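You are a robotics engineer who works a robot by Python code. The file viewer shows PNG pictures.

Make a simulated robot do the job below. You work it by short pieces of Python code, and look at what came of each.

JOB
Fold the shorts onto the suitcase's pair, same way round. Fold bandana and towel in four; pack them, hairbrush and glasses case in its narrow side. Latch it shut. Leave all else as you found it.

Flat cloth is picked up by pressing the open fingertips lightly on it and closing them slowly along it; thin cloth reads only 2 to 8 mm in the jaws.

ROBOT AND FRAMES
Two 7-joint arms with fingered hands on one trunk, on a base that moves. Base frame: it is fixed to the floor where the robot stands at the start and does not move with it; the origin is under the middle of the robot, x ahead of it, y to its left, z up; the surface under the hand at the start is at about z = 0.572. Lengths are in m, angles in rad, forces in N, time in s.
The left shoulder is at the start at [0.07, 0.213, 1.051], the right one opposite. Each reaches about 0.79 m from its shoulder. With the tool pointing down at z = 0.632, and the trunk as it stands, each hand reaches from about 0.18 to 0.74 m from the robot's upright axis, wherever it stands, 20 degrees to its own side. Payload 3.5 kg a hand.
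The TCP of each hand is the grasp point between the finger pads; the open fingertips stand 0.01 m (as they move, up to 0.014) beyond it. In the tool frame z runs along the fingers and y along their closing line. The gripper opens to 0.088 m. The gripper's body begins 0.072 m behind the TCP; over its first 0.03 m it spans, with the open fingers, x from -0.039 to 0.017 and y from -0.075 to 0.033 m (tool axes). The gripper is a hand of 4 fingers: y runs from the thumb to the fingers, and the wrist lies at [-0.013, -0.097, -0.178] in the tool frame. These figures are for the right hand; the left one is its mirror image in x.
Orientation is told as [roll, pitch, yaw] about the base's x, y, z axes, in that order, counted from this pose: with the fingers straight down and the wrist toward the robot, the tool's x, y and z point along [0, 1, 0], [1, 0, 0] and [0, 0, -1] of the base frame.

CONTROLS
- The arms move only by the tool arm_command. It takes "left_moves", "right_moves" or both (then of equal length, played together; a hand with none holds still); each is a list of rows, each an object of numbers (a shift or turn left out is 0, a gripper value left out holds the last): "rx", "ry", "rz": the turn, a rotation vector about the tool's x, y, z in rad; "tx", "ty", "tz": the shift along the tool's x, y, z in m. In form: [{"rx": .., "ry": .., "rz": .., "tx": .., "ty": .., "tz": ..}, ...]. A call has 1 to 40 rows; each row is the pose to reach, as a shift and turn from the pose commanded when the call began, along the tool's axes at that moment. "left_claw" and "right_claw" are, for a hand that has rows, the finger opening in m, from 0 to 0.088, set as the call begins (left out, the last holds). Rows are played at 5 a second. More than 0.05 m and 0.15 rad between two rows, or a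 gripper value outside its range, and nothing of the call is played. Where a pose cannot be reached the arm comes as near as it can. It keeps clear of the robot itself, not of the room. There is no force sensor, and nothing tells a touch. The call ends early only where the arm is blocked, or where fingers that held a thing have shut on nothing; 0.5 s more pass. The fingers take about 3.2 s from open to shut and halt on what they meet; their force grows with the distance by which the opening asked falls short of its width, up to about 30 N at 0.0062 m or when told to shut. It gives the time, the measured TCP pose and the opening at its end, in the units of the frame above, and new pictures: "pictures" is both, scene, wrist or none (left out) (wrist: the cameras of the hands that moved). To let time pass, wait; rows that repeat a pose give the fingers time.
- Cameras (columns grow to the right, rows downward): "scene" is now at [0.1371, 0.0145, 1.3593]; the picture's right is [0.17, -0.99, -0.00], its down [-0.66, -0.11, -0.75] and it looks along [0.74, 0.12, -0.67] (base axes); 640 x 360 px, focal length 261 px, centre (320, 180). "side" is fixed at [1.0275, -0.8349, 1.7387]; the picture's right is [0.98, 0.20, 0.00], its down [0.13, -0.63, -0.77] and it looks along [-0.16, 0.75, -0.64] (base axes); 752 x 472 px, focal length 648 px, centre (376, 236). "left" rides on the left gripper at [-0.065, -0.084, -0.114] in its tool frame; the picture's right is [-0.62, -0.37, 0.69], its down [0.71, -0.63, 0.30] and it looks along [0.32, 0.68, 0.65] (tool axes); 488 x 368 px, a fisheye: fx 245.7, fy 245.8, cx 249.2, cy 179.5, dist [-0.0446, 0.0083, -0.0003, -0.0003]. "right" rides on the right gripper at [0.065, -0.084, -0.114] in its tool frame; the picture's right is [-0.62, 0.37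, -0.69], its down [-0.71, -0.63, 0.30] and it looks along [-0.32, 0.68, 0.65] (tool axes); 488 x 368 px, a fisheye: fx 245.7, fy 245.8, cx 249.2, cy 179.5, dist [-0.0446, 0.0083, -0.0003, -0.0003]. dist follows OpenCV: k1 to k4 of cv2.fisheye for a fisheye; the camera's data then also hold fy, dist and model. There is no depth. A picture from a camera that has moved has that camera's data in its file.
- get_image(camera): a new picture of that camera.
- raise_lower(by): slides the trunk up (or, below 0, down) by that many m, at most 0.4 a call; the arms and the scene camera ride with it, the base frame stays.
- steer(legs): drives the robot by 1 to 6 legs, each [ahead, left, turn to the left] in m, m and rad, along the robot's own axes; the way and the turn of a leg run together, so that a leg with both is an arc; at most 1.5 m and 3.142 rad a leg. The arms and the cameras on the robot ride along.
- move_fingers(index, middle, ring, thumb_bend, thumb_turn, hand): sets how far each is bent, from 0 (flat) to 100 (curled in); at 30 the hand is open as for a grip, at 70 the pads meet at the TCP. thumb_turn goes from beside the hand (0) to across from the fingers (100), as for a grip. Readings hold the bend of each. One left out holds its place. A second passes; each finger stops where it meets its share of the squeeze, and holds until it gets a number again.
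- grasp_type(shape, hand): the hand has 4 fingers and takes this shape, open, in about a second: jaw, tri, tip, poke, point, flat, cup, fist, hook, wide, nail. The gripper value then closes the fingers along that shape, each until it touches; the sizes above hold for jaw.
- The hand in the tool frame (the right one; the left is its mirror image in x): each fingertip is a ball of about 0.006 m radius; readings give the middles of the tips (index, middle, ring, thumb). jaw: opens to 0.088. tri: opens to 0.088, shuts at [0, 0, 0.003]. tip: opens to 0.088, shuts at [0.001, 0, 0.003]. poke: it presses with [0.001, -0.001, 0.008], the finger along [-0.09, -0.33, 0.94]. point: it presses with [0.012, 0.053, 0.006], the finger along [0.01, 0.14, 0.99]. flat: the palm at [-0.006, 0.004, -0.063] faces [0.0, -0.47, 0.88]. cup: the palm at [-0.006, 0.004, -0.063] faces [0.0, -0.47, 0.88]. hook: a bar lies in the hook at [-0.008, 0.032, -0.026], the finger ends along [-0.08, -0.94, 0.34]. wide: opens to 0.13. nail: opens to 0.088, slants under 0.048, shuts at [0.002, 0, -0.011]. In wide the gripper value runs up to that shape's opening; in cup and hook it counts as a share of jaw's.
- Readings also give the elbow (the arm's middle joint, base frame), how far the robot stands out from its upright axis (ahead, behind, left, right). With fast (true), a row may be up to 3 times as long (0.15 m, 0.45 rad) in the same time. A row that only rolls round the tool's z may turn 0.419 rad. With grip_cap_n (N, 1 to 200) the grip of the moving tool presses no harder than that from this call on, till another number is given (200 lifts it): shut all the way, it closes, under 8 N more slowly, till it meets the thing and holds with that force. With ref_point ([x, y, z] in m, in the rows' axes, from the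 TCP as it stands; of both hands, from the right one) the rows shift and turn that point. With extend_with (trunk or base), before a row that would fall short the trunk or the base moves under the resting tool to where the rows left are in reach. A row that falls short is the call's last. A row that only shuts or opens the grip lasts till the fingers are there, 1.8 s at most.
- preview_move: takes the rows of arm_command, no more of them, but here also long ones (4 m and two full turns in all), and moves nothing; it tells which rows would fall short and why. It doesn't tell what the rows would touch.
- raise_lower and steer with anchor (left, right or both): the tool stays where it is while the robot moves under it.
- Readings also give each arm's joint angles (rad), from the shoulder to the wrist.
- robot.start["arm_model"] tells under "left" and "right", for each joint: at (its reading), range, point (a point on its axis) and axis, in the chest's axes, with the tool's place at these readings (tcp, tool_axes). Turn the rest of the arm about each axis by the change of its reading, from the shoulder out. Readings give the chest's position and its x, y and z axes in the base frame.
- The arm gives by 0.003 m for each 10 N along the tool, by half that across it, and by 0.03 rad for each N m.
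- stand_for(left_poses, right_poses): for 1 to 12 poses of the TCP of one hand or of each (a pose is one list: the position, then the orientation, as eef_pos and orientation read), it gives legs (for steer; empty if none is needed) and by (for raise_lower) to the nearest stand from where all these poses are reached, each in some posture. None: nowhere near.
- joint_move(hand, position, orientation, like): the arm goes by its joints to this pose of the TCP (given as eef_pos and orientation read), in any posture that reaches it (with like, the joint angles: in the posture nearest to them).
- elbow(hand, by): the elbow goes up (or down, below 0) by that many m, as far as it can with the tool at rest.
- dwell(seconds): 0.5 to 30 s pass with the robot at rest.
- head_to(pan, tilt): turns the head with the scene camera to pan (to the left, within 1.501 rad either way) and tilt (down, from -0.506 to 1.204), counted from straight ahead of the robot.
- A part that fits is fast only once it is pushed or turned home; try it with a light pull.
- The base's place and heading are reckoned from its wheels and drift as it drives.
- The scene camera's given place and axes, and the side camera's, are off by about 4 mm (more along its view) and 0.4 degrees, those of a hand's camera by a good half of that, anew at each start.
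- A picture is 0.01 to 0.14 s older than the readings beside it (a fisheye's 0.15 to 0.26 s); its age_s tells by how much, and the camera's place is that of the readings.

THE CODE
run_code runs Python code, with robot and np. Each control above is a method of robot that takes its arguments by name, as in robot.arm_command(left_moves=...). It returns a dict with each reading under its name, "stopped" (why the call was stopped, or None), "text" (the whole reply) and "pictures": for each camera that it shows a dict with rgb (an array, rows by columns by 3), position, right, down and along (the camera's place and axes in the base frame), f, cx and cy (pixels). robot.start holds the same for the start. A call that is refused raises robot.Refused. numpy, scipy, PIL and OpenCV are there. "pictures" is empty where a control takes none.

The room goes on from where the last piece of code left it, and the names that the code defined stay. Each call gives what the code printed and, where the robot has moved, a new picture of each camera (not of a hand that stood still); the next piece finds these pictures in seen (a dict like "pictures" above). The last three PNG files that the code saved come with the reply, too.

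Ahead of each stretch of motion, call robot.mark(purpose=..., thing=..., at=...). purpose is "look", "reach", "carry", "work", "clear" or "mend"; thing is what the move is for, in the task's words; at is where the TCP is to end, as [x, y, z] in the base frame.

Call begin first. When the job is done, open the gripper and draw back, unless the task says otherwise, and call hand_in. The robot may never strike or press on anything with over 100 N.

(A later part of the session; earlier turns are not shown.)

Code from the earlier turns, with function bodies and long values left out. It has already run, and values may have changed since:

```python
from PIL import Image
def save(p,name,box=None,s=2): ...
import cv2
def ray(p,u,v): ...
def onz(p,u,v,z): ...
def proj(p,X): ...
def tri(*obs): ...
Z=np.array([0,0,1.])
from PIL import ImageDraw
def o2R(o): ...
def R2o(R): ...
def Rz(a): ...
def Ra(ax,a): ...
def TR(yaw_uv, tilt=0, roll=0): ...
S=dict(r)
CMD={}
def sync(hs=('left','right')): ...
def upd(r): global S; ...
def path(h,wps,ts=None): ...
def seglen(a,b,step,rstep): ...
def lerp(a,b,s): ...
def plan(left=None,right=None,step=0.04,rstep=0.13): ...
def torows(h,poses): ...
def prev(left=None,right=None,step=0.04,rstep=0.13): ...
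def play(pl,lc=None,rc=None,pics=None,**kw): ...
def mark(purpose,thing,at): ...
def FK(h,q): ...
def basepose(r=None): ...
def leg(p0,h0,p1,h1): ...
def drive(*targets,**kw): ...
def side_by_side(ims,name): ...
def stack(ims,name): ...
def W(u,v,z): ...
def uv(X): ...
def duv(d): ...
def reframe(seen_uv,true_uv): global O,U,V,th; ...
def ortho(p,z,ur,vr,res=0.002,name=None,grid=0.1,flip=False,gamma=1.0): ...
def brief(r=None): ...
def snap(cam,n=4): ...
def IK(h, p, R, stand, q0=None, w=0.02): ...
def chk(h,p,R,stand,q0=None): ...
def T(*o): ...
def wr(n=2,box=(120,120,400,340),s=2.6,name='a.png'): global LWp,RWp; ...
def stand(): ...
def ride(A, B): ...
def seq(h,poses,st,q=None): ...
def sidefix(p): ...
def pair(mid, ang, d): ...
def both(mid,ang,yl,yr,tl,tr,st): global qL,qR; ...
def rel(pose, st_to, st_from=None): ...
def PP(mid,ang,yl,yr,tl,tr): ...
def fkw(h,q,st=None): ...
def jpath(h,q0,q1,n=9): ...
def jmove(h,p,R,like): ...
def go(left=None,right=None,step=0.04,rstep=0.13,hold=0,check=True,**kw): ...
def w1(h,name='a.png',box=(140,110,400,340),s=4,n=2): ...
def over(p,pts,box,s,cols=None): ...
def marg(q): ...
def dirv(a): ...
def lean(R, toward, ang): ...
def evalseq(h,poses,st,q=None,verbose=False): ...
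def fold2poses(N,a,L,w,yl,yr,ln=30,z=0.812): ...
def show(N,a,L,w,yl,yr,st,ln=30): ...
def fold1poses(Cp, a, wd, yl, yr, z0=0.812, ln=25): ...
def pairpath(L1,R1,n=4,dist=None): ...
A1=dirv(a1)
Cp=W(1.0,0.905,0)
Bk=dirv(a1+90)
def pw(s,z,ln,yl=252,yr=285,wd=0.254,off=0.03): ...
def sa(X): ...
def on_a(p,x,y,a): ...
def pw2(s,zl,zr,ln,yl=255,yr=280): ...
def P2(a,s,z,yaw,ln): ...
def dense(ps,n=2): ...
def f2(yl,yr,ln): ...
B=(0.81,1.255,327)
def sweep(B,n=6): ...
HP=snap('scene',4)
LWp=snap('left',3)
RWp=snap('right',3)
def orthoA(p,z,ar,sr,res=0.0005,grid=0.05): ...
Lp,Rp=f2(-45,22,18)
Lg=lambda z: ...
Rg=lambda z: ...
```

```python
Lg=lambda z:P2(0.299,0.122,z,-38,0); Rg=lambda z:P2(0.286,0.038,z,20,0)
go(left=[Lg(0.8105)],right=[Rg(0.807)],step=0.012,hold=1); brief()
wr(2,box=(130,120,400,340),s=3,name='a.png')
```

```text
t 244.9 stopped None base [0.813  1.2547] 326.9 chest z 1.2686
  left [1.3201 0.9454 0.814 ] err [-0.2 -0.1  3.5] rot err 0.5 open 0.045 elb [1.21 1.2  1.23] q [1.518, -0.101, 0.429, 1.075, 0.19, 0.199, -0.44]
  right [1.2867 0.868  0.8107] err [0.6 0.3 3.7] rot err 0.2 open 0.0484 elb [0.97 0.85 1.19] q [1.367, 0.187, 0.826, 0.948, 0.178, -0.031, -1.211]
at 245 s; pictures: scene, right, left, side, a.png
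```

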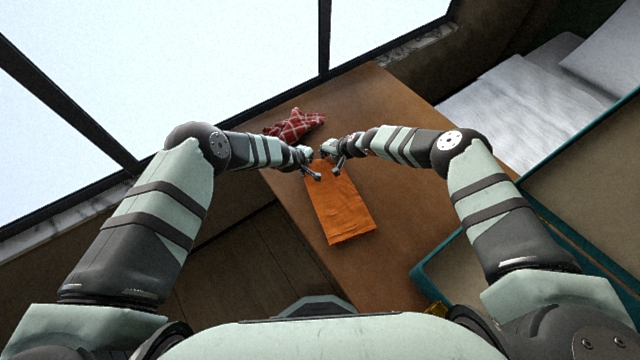

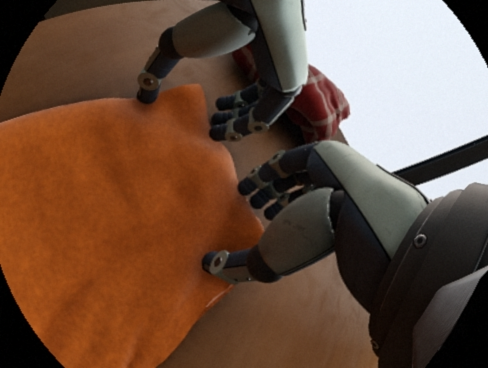

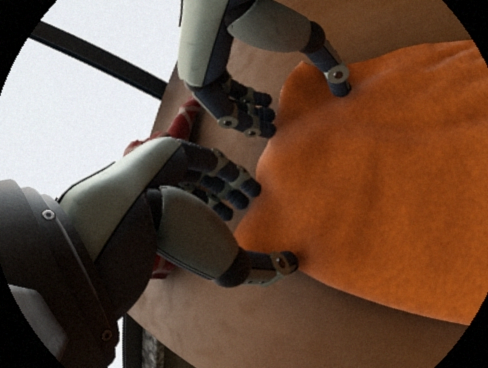

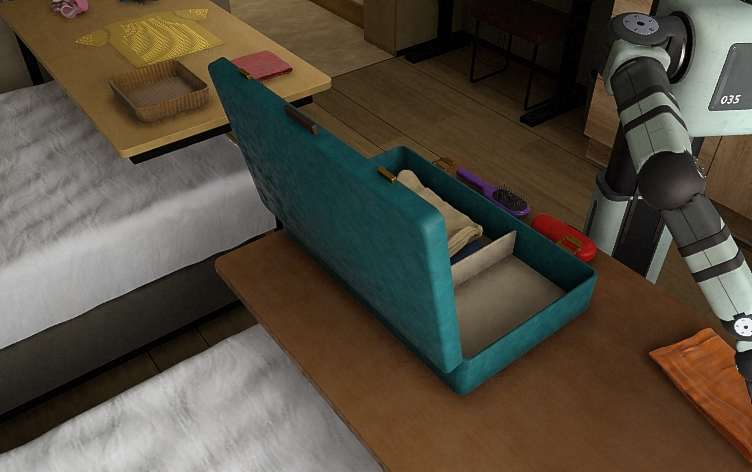

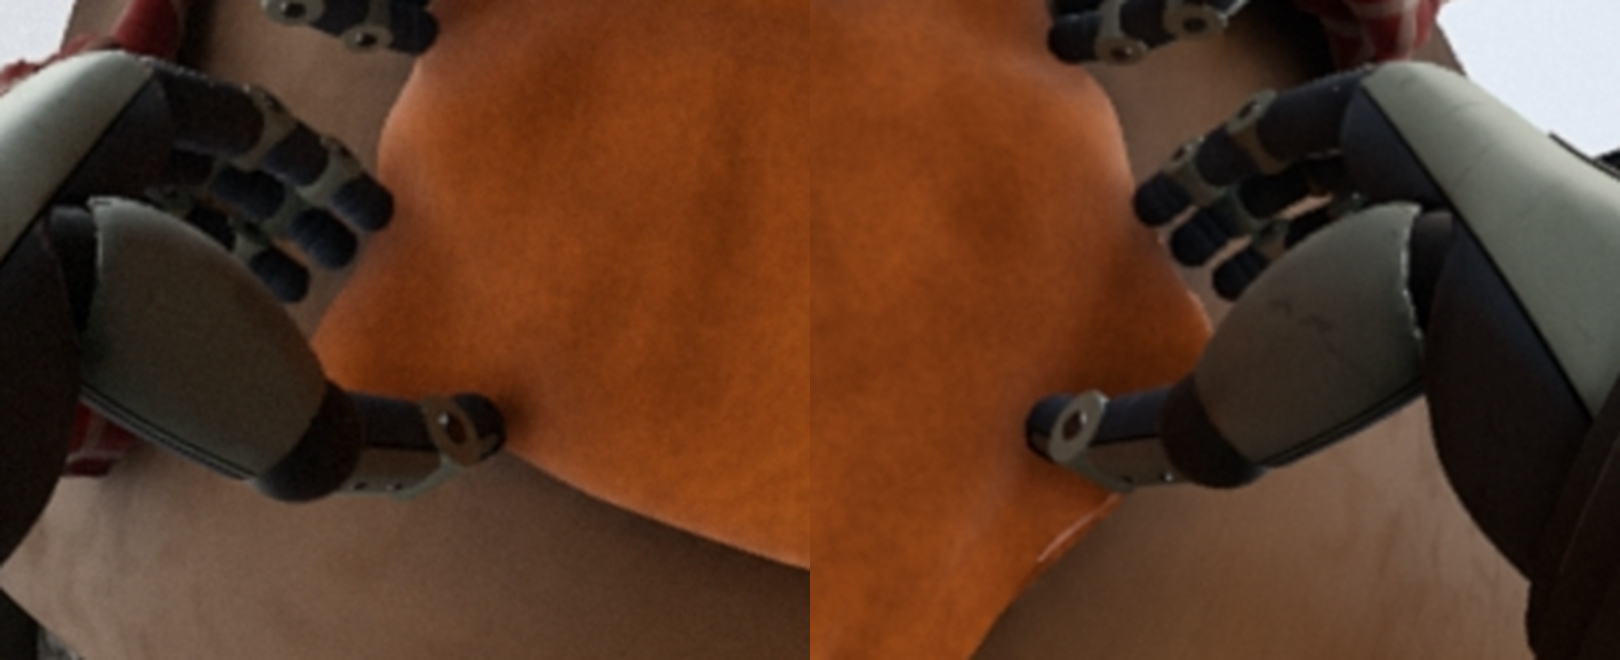

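```python
go(left=[Lg(0.8105)],right=[Rg(0.807)],lc=0,rc=0,hold=7)
mark('work','bandana',P2(0.048,0.038,0.825,20,18)[0])
go(left=[P2(0.285,0.122,0.855,-39,0)],right=[P2(0.272,0.038,0.852,20,0)],step=0.015); brief()
wr(2,box=(130,30,420,340),s=2.8,name='a.png')
HP=snap('scene',3); save(HP,'b.png',box=(270,120,400,260),s=7)
```

```text
t 250.1 stopped None base [0.813  1.2547] 326.9 chest z 1.2688
  left [1.3062 0.9493 0.8555] err [-0.6  0.2  0.5] rot err 0.2 open 0.0009 elb [1.21 1.2  1.27] q [1.681, -0.075, 0.463, 1.3, 0.229, 0.25, -0.4]
  right [1.2729 0.8722 0.8523] err [0.4 0.9 0.3] rot err 0.2 open 0.0 elb [0.96 0.82 1.23] q [1.499, 0.298, 0.862, 1.216, 0.246, 0.07, -1.203]
at 250 s; pictures: scene, right, left, side, a.png, b.png
```

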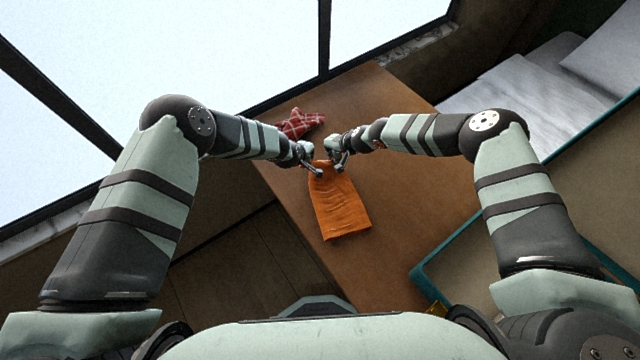

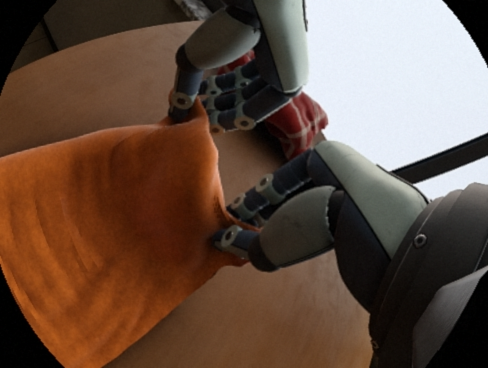

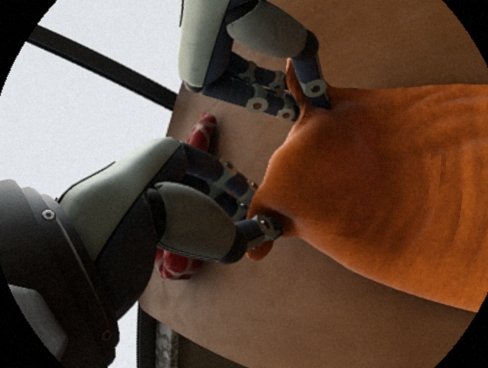

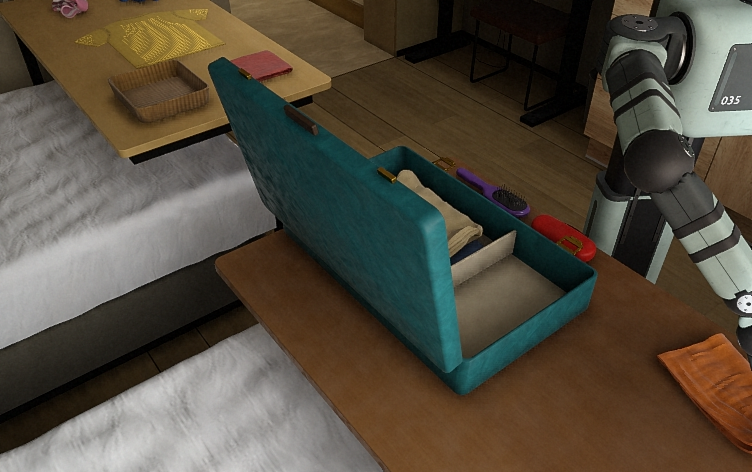

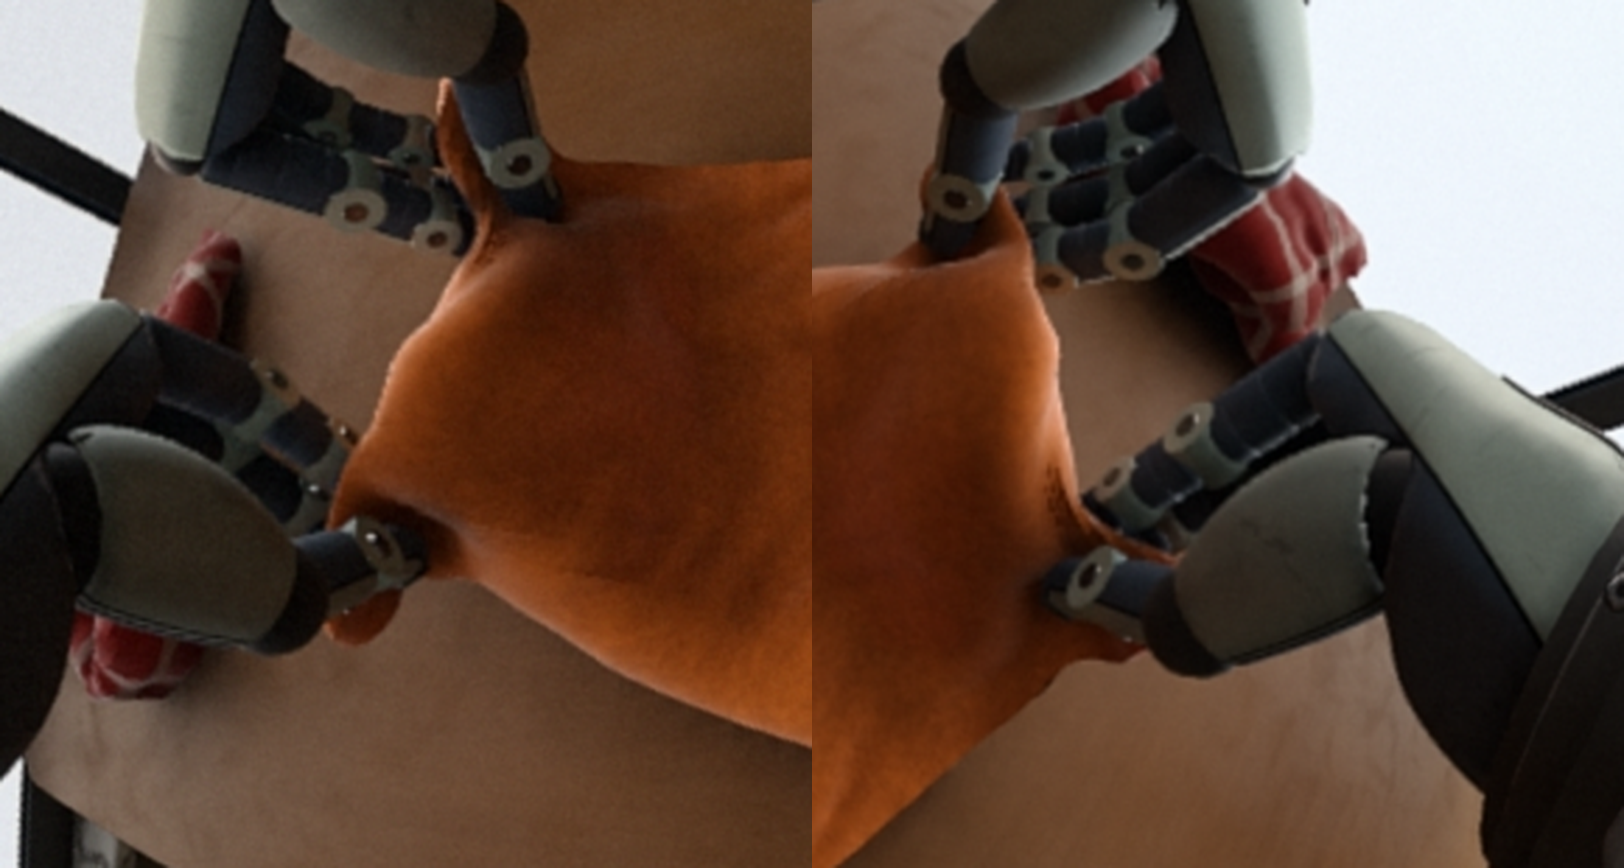

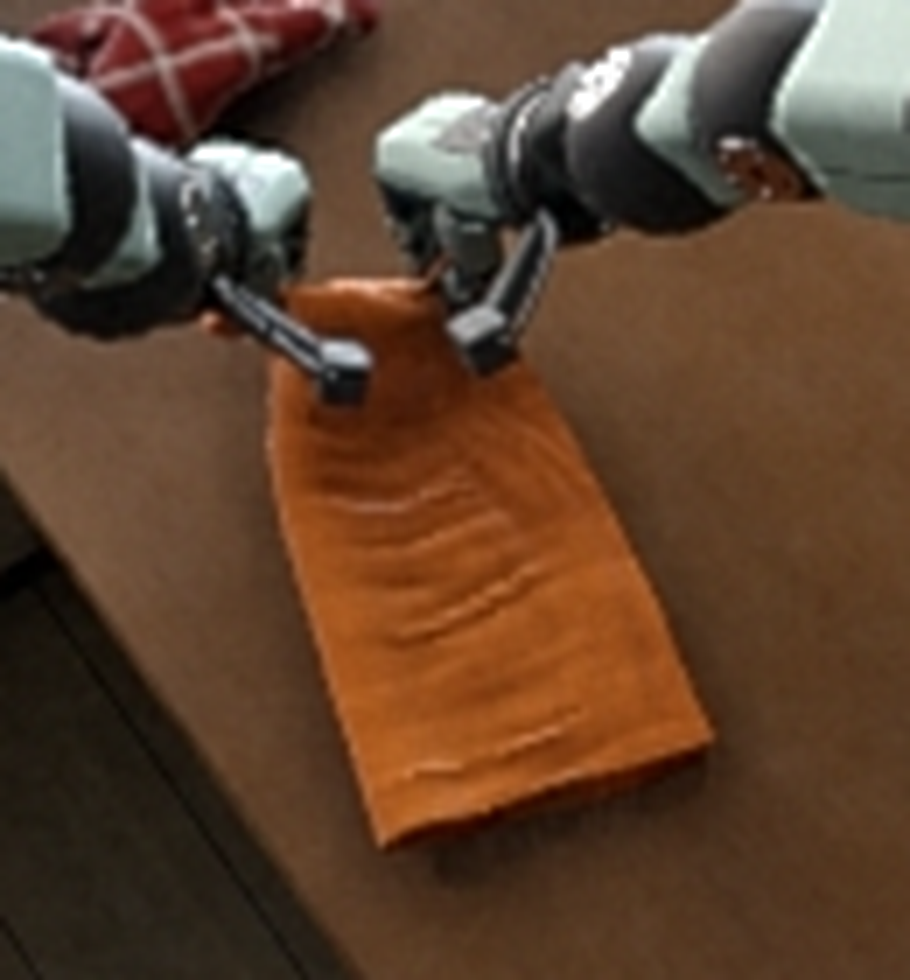

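```python
SP=sidefix(snap('side',6)); HP=snap('scene',6); LWp=snap('left',4); RWp=snap('right',4)
save(SP,'a.png',box=(640,310,752,472),s=6)
side_by_side([orthoA(p,0.804,(-0.03,0.37),(-0.05,0.2)) for p in (HP,SP)],'b.png')
ims=[Image.fromarray((255*(p['rgb']/255.)**0.6).astype('u1')).crop(b) for p,b in ((LWp,(240,40,360,160)),(RWp,(170,170,290,290)))]
side_by_side([i.resize((840,840),Image.LANCZOS) for i in ims],'c.png'); print(S['left_fingertips'],S['right_fingertips'])
```

```text
[[-0.0058, 0.0103, 0.0015], [0.009, 0.0047, 0.0052], [0.0235, 0.0005, -0.0003], [-0.0034, -0.0071, 0.0023]] [[0.0048, 0.0024, 0.0027], [-0.0097, 0.0009, 0.0042], [-0.0228, -0.0009, 0.0013], [0.0008, -0.0148, 0.0019]]
at 250 s; pictures: a.png, b.png, c.png
```

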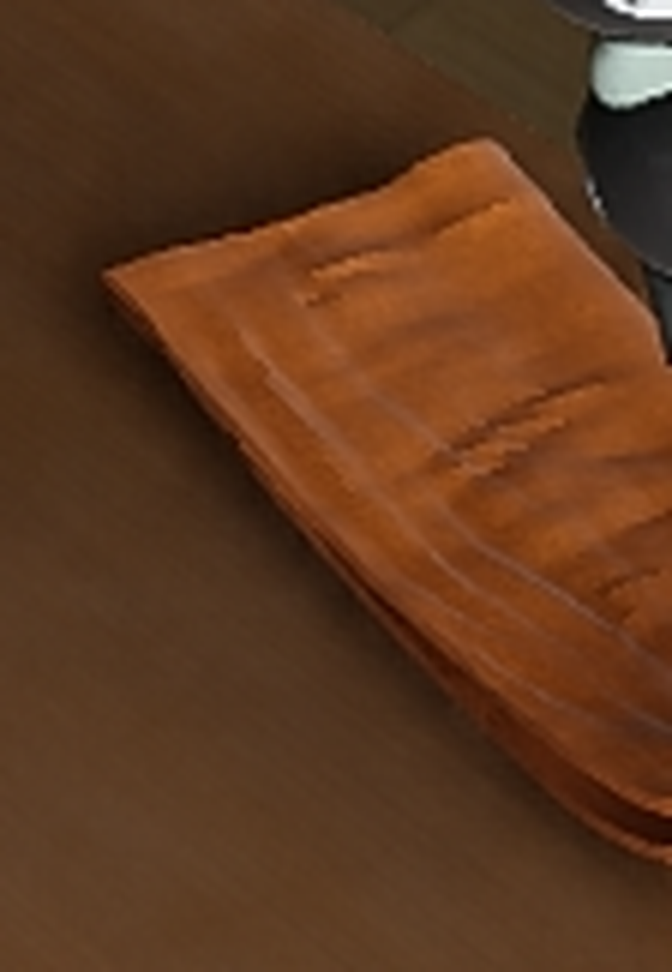

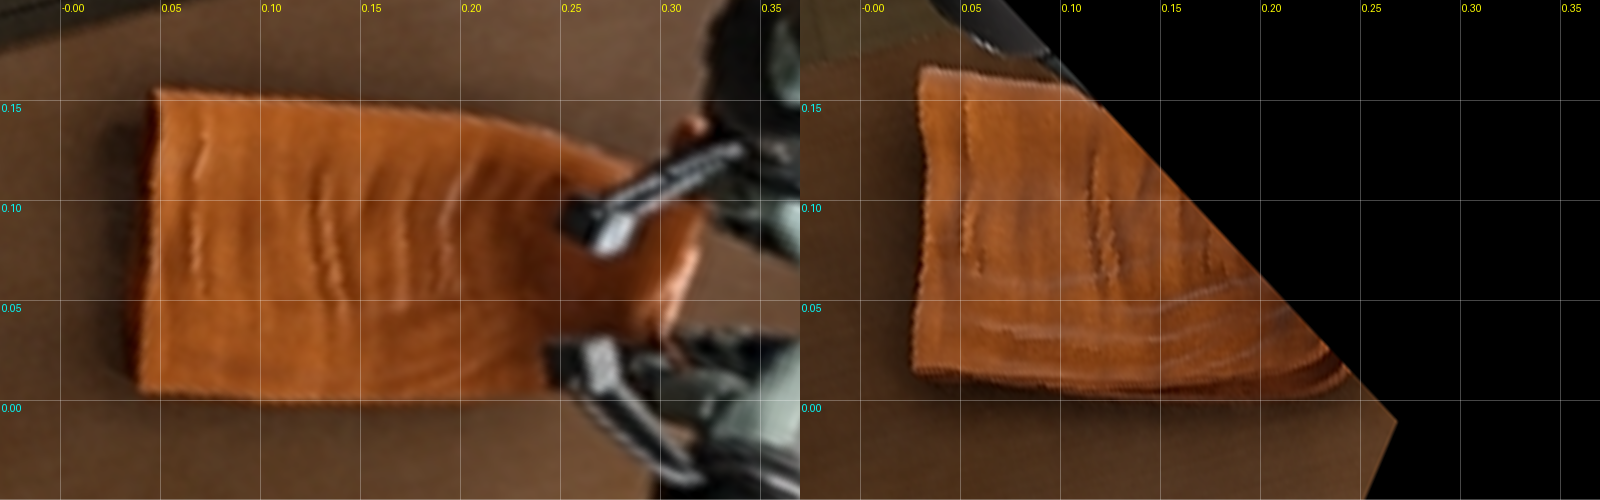

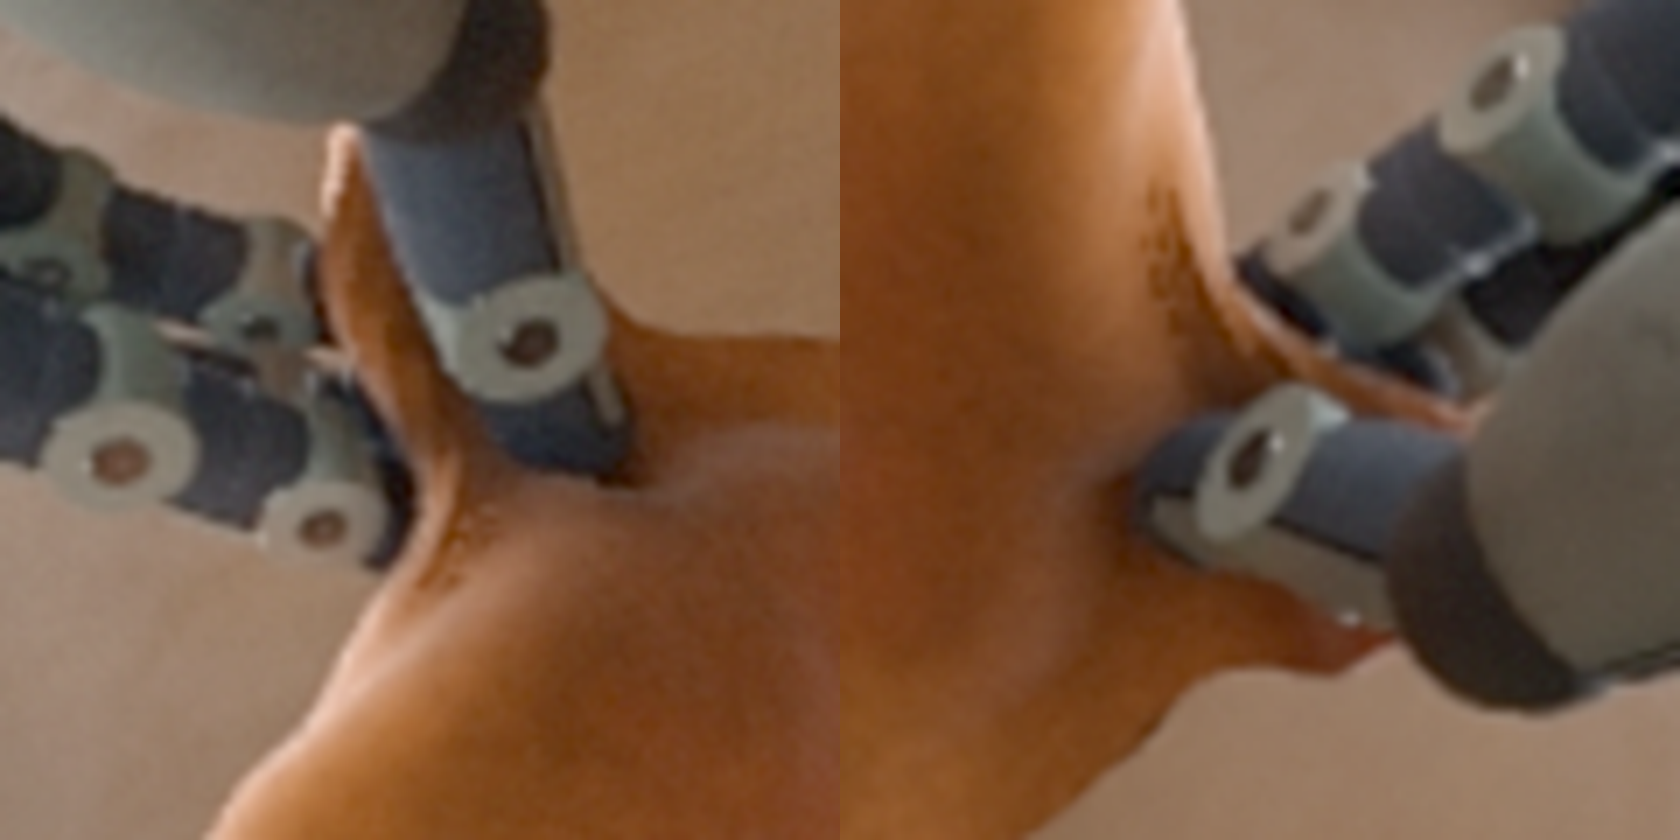

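```python
arc=[(0.24,0.888,3),(0.185,0.903,7),(0.13,0.885,13),(0.098,0.853,18)]
Lw=[P2(a+0.004,0.124,z+0.003,-41-i*1.3,ln) for i,(a,z,ln) in enumerate(arc)]
Rw=[P2(a-0.002,0.038,z,21,ln) for a,z,ln in arc]
mark('work','bandana',Rw[-1][0])
go(left=Lw,right=Rw,step=0.02); brief()
SP=sidefix(snap('side',3)); HP=snap('scene',3)
wr(2,box=(60,30,440,368),s=2.2,name='a.png')
side_by_side([Image.fromarray(SP['rgb']).crop((632,290,752,450)).resize((720,960),Image.LANCZOS),Image.fromarray(HP['rgb']).crop((280,150,410,280)).resize((910,910),Image.LANCZOS)],'b.png')
side_by_side([orthoA(p,0.804,(-0.03,0.27),(-0.05,0.2)) for p in (HP,LWp,RWp)],'c.png')
```

```text
t 252.9 stopped None base [0.813  1.2547] 326.9 chest z 1.2683
  left [1.1296 0.9979 0.8566] err [-1.  -0.5  0.6] rot err 0.1 open 0.0 elb [1.18 1.17 1.22] q [1.485, -0.211, 0.806, 1.808, 1.091, 1.122, 0.01]
  right [1.1011 0.9162 0.853 ] err [-1.4 -0.7  0. ] rot err 0.1 open 0.0 elb [0.82 0.76 1.2 ] q [1.363, 0.782, 0.628, 2.009, -0.583, 0.623, -1.962]
at 253 s; pictures: scene, right, left, side, a.png, b.png, c.png
```

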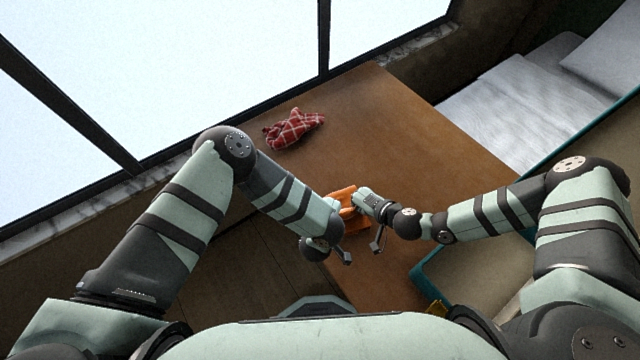

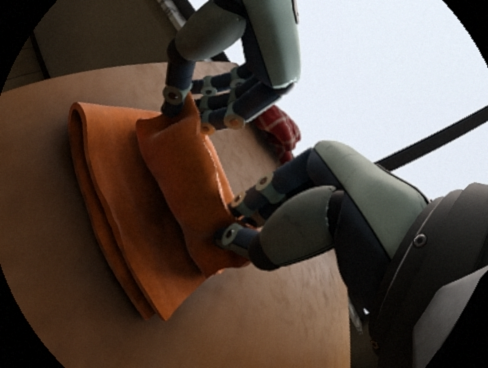

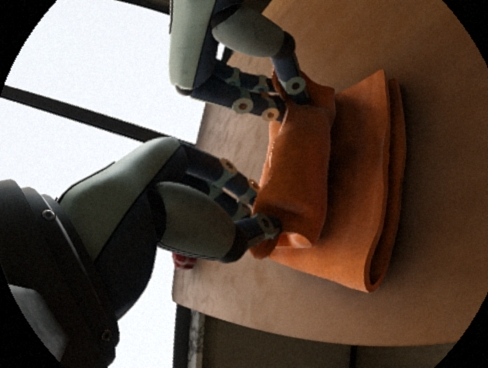

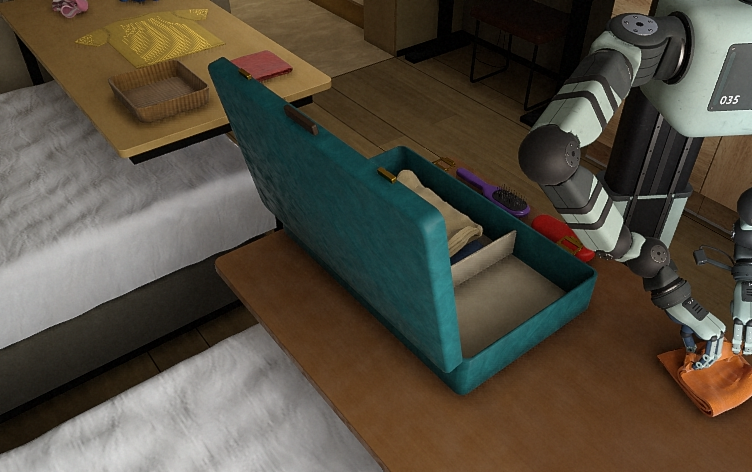

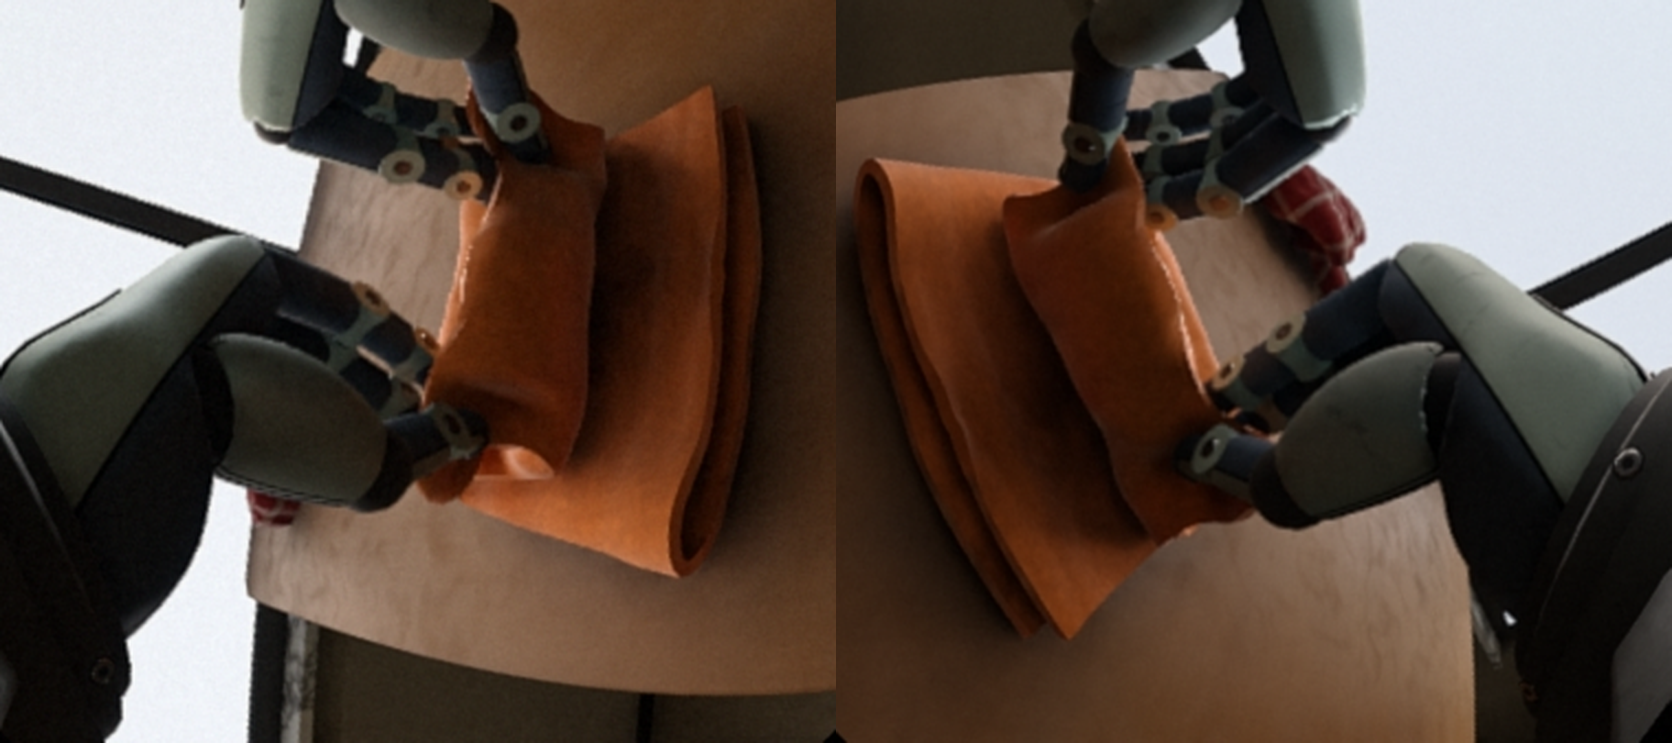

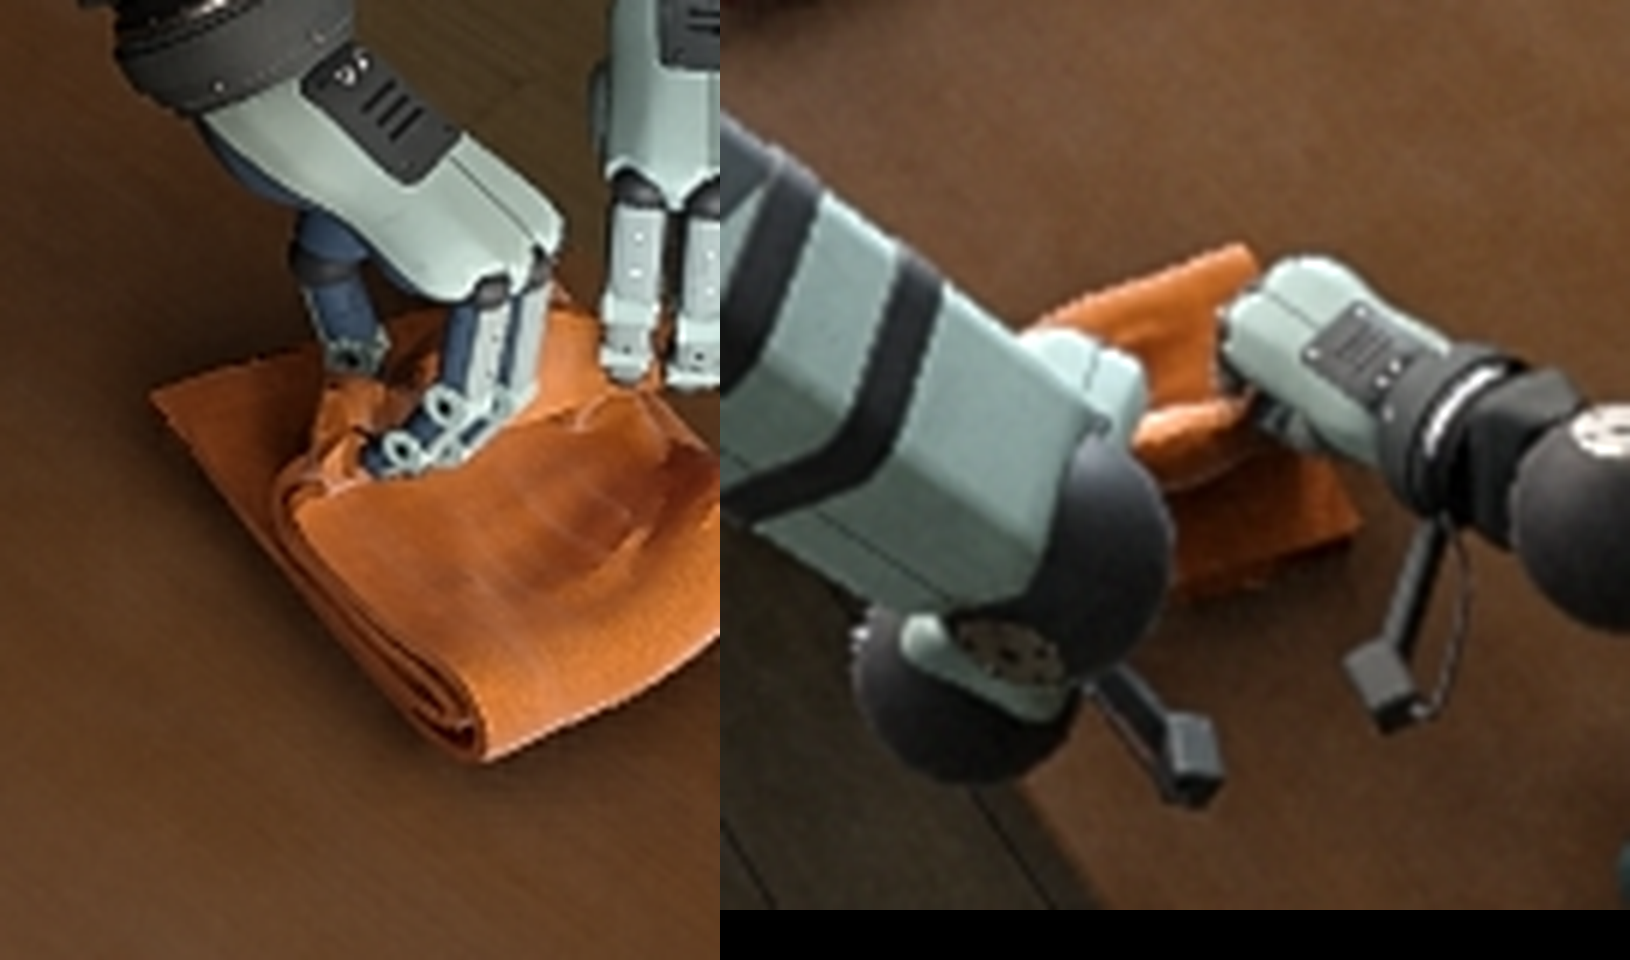

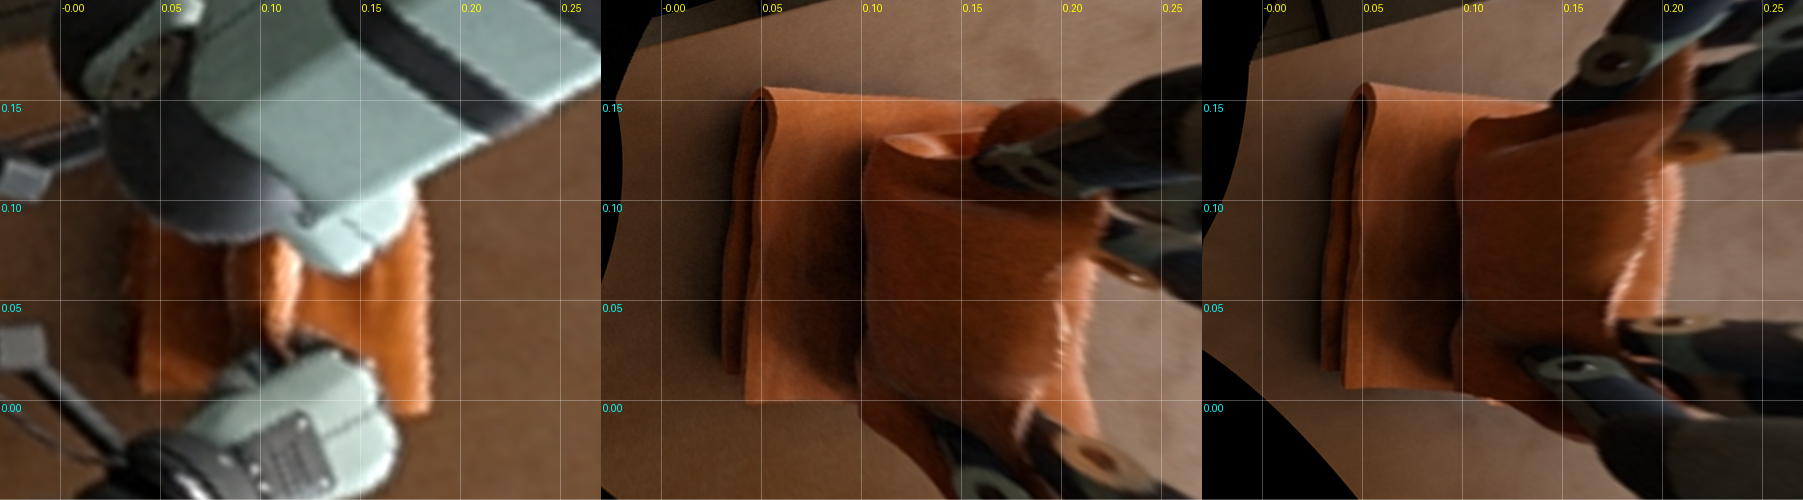

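```python
Lw=[P2(0.075,0.126,0.845,-50,22),P2(0.060,0.126,0.833,-53,24)]; Rw=[P2(0.070,0.038,0.841,21,23),P2(0.055,0.038,0.829,21,26)]
Lo=[P2(0.035,0.128,0.836,-56,24),P2(0.012,0.135,0.86,-58,18)]; Ro=[P2(0.028,0.038,0.832,21,26),P2(0.005,0.038,0.86,21,20)]
seq('left',Lw+Lo,stand()); r=prev(Lw+Lo,Rw+Ro)
```

```text
left [1.105 1.007 0.845] err 0.000 0.00 q [ 1.36 -0.26  0.82  1.78  1.27  1.24  0.06] elb [1.16 1.16 1.19]
left [1.091 1.011 0.833] err 0.000 0.00 q [ 1.29 -0.3   0.8   1.74  1.32  1.3   0.05] elb [1.15 1.16 1.17]
left [1.067 1.02  0.836] err 0.000 0.00 q [ 1.13 -0.18  0.98  1.77  1.45  1.45 -0.11] elb [1.16 1.19 1.13]
left [1.047 1.032 0.86 ] err 0.000 0.00 q [ 1.01  0.02  1.26  1.95  1.45  1.48 -0.42] elb [1.18 1.24 1.1 ]
every row is in reach
left fingertips at the last pose, as now bent (base frame): [[1.407, 0.051, 0.857], [1.423, 0.049, 0.858], [1.437, 0.049, 0.866], [1.417, 0.065, 0.856]]
right fingertips at the last pose, as now bent (base frame): [[1.336, 0.016, 0.856], [1.327, 0.005, 0.857], [1.315, -0.003, 0.862], [1.32, 0.022, 0.853]]
at 253 s; pictures: scene, side
```

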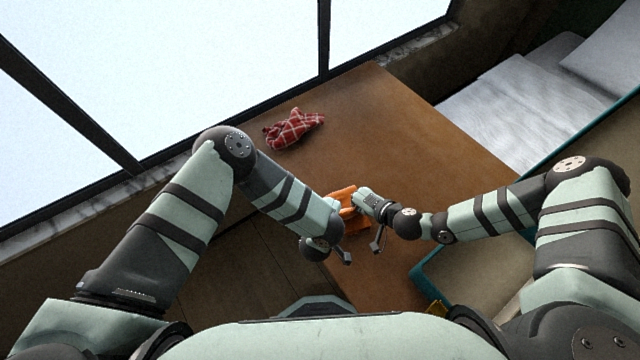

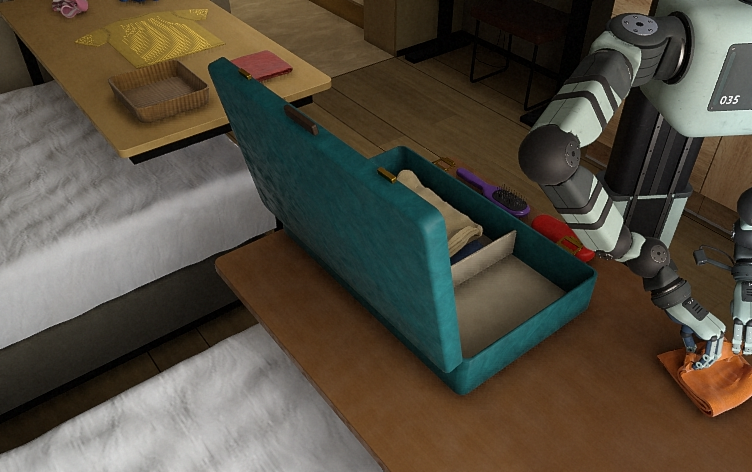

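```python
Lw=[P2(0.076,0.127,0.845,-50,19),P2(0.060,0.127,0.834,-54,19)]; Rw=[P2(0.070,0.038,0.841,21,23),P2(0.055,0.038,0.830,21,26)]
go(left=Lw,right=Rw,step=0.015); brief()
SP=sidefix(snap('side',3)); HP=snap('scene',3)
wr(2,box=(60,30,440,368),s=2.2,name='a.png')
side_by_side([Image.fromarray(SP['rgb']).crop((622,290,752,450)).resize((780,960),Image.LANCZOS),orthoA(HP,0.81,(-0.03,0.27),(-0.05,0.2),0.0004)],'b.png')
```

```text
t 254.1 stopped None base [0.8131 1.2546] 326.9 chest z 1.2686
  left [1.0906 1.0118 0.8346] err [-0.2 -0.3  0.6] rot err 0.4 open 0.0 elb [1.17 1.17 1.2 ] q [1.396, -0.223, 0.778, 1.834, 1.005, 1.227, -0.187]
  right [1.0624 0.9277 0.8309] err [-0.6  0.2  0.9] rot err 0.2 open 0.0 elb [0.8  0.77 1.15] q [1.096, 0.789, 0.59, 1.957, -1.04, 0.511, -2.323]
at 254 s; pictures: scene, right, left, side, a.png, b.png
```

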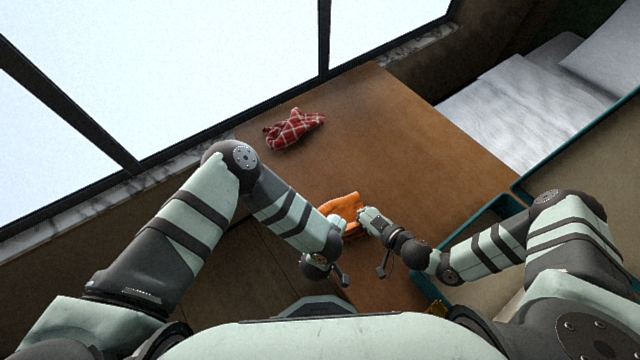

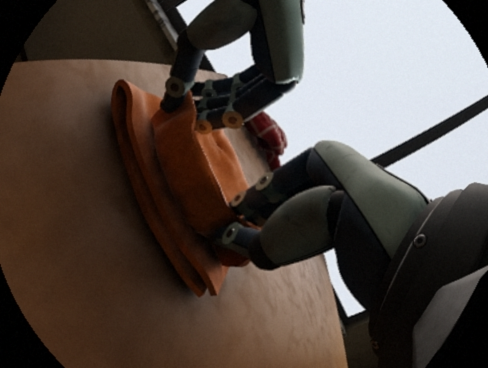

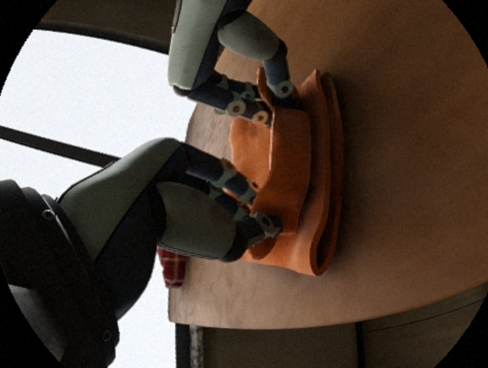

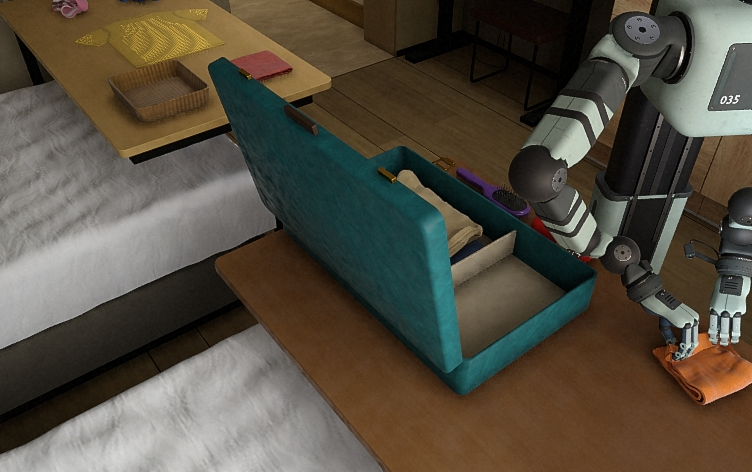

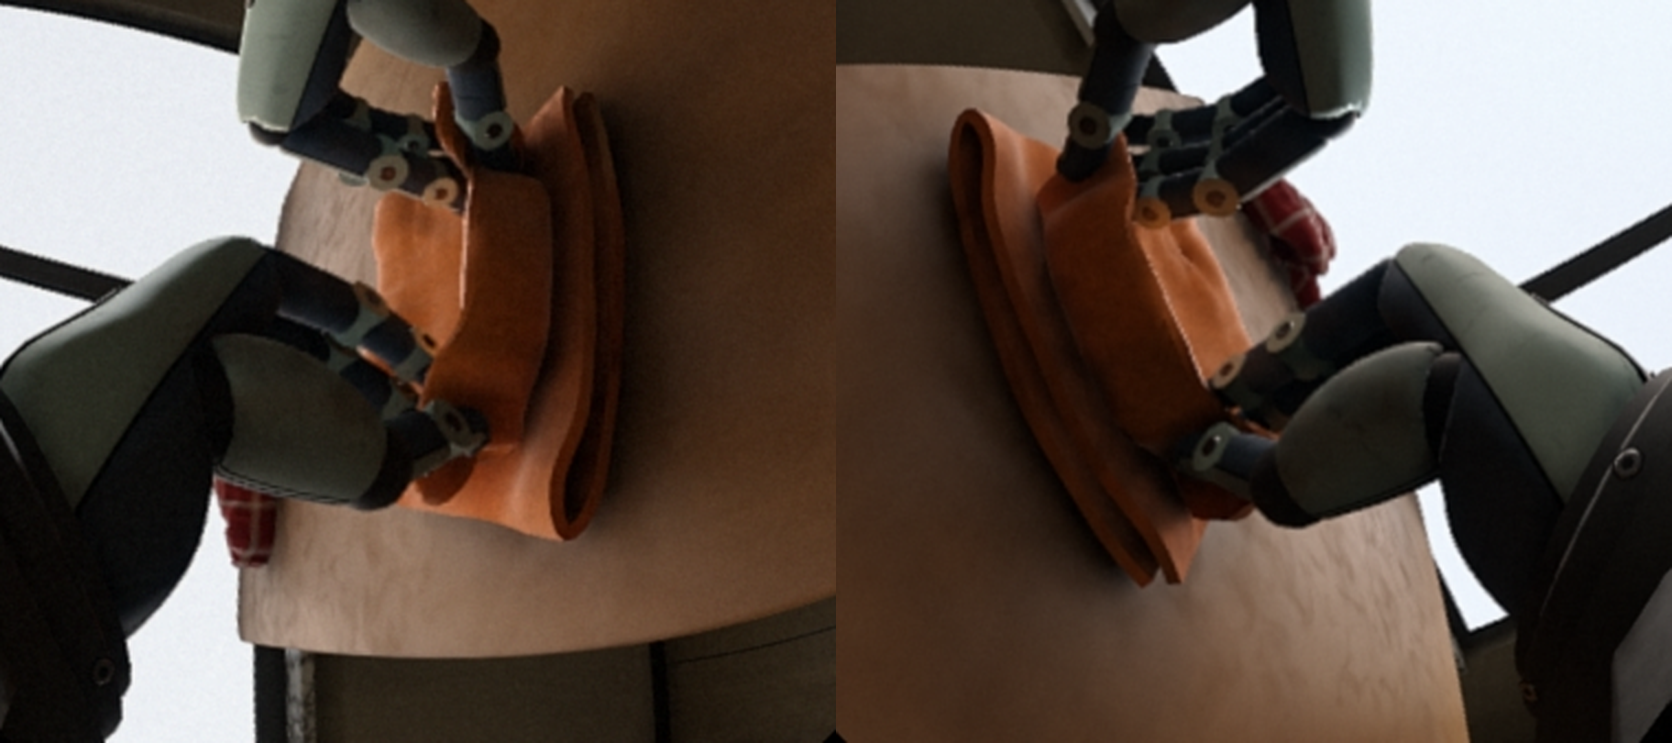

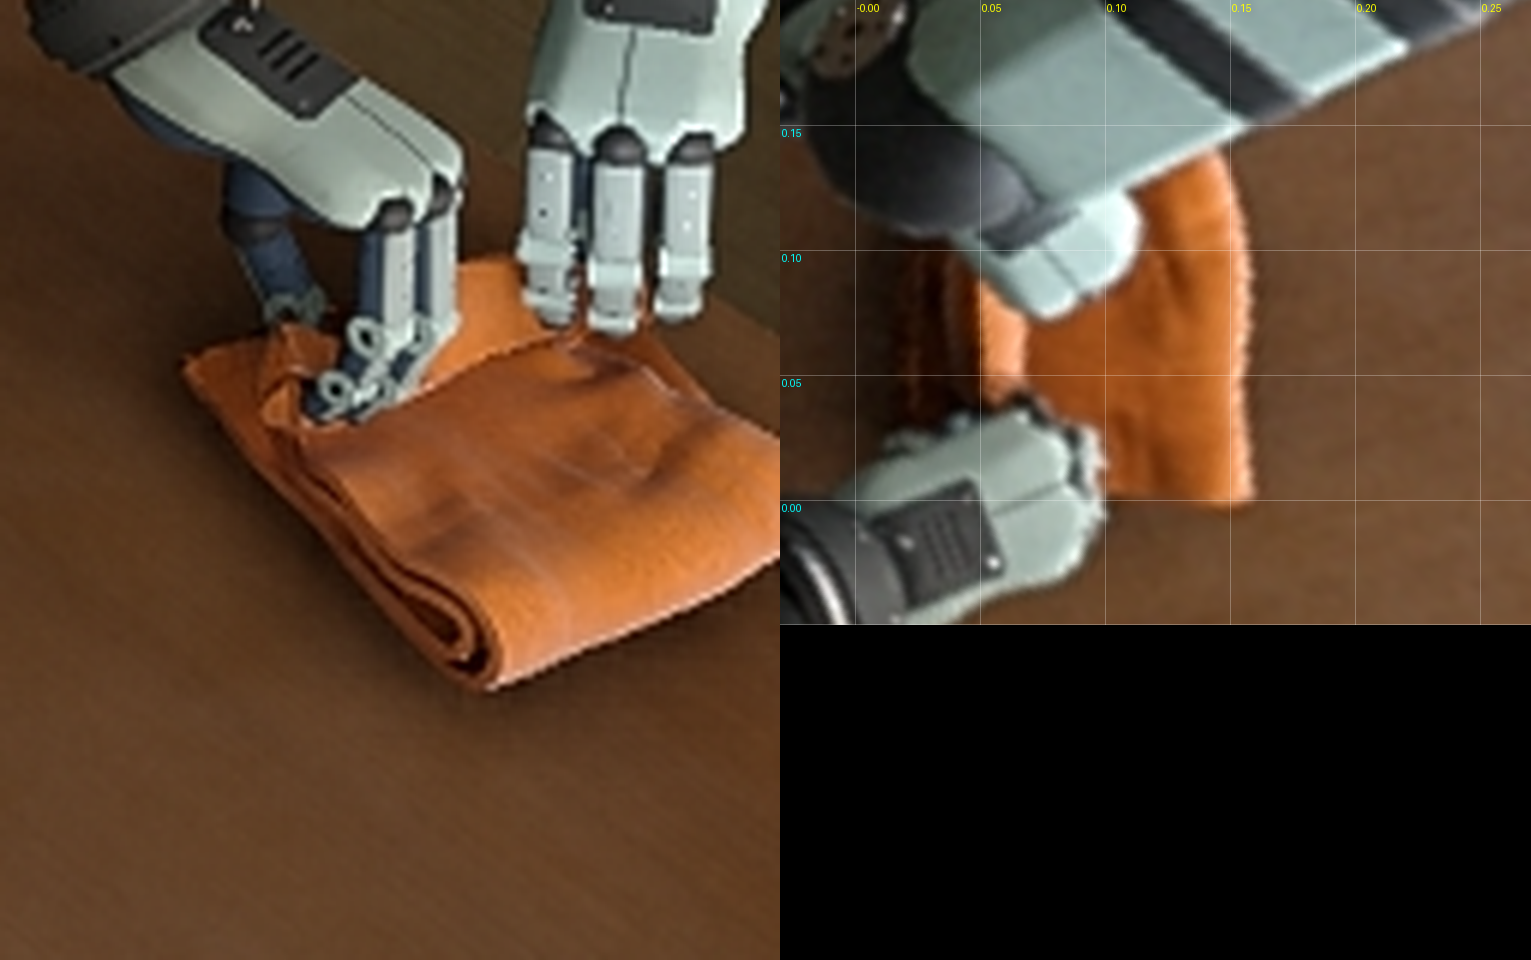

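```python
Lo=[P2(0.035,0.128,0.837,-56,18),P2(0.008,0.133,0.845,-58,15),P2(0.0,0.15,0.885,-58,8)]; Ro=[P2(0.028,0.038,0.833,21,25),P2(0.0,0.038,0.843,21,20),P2(-0.005,0.03,0.885,18,10)]
mark('clear','bandana',Ro[-1][0])
go(left=[CMD['left']],right=[CMD['right']],lc=0.028,rc=0.028,hold=3)
go(left=Lo,right=Ro,step=0.016); brief()
SP=sidefix(snap('side',3)); HP=snap('scene',3)
wr(2,box=(60,30,440,368),s=2.2,name='a.png')
side_by_side([Image.fromarray(SP['rgb']).crop((622,290,752,450)).resize((780,960),Image.LANCZOS),orthoA(HP,0.81,(-0.03,0.27),(-0.05,0.2),0.0004)],'b.png')
```

```text
t 258.4 stopped None base [0.813  1.2547] 326.9 chest z 1.2685
  left [1.0392 1.0504 0.8847] err [ 0.4  0.5 -0.3] rot err 0.1 open 0.0295 elb [1.19 1.19 1.21] q [1.407, -0.108, 1.025, 2.14, 1.342, 1.145, 0.014]
  right [1.0032 0.9353 0.8844] err [ 0.3  0.1 -0.6] rot err 0.1 open 0.0285 elb [0.76 0.74 1.22] q [1.47, 1.005, 0.429, 2.358, -0.646, 0.712, -2.135]
at 258 s; pictures: scene, right, left, side, a.png, b.png
```

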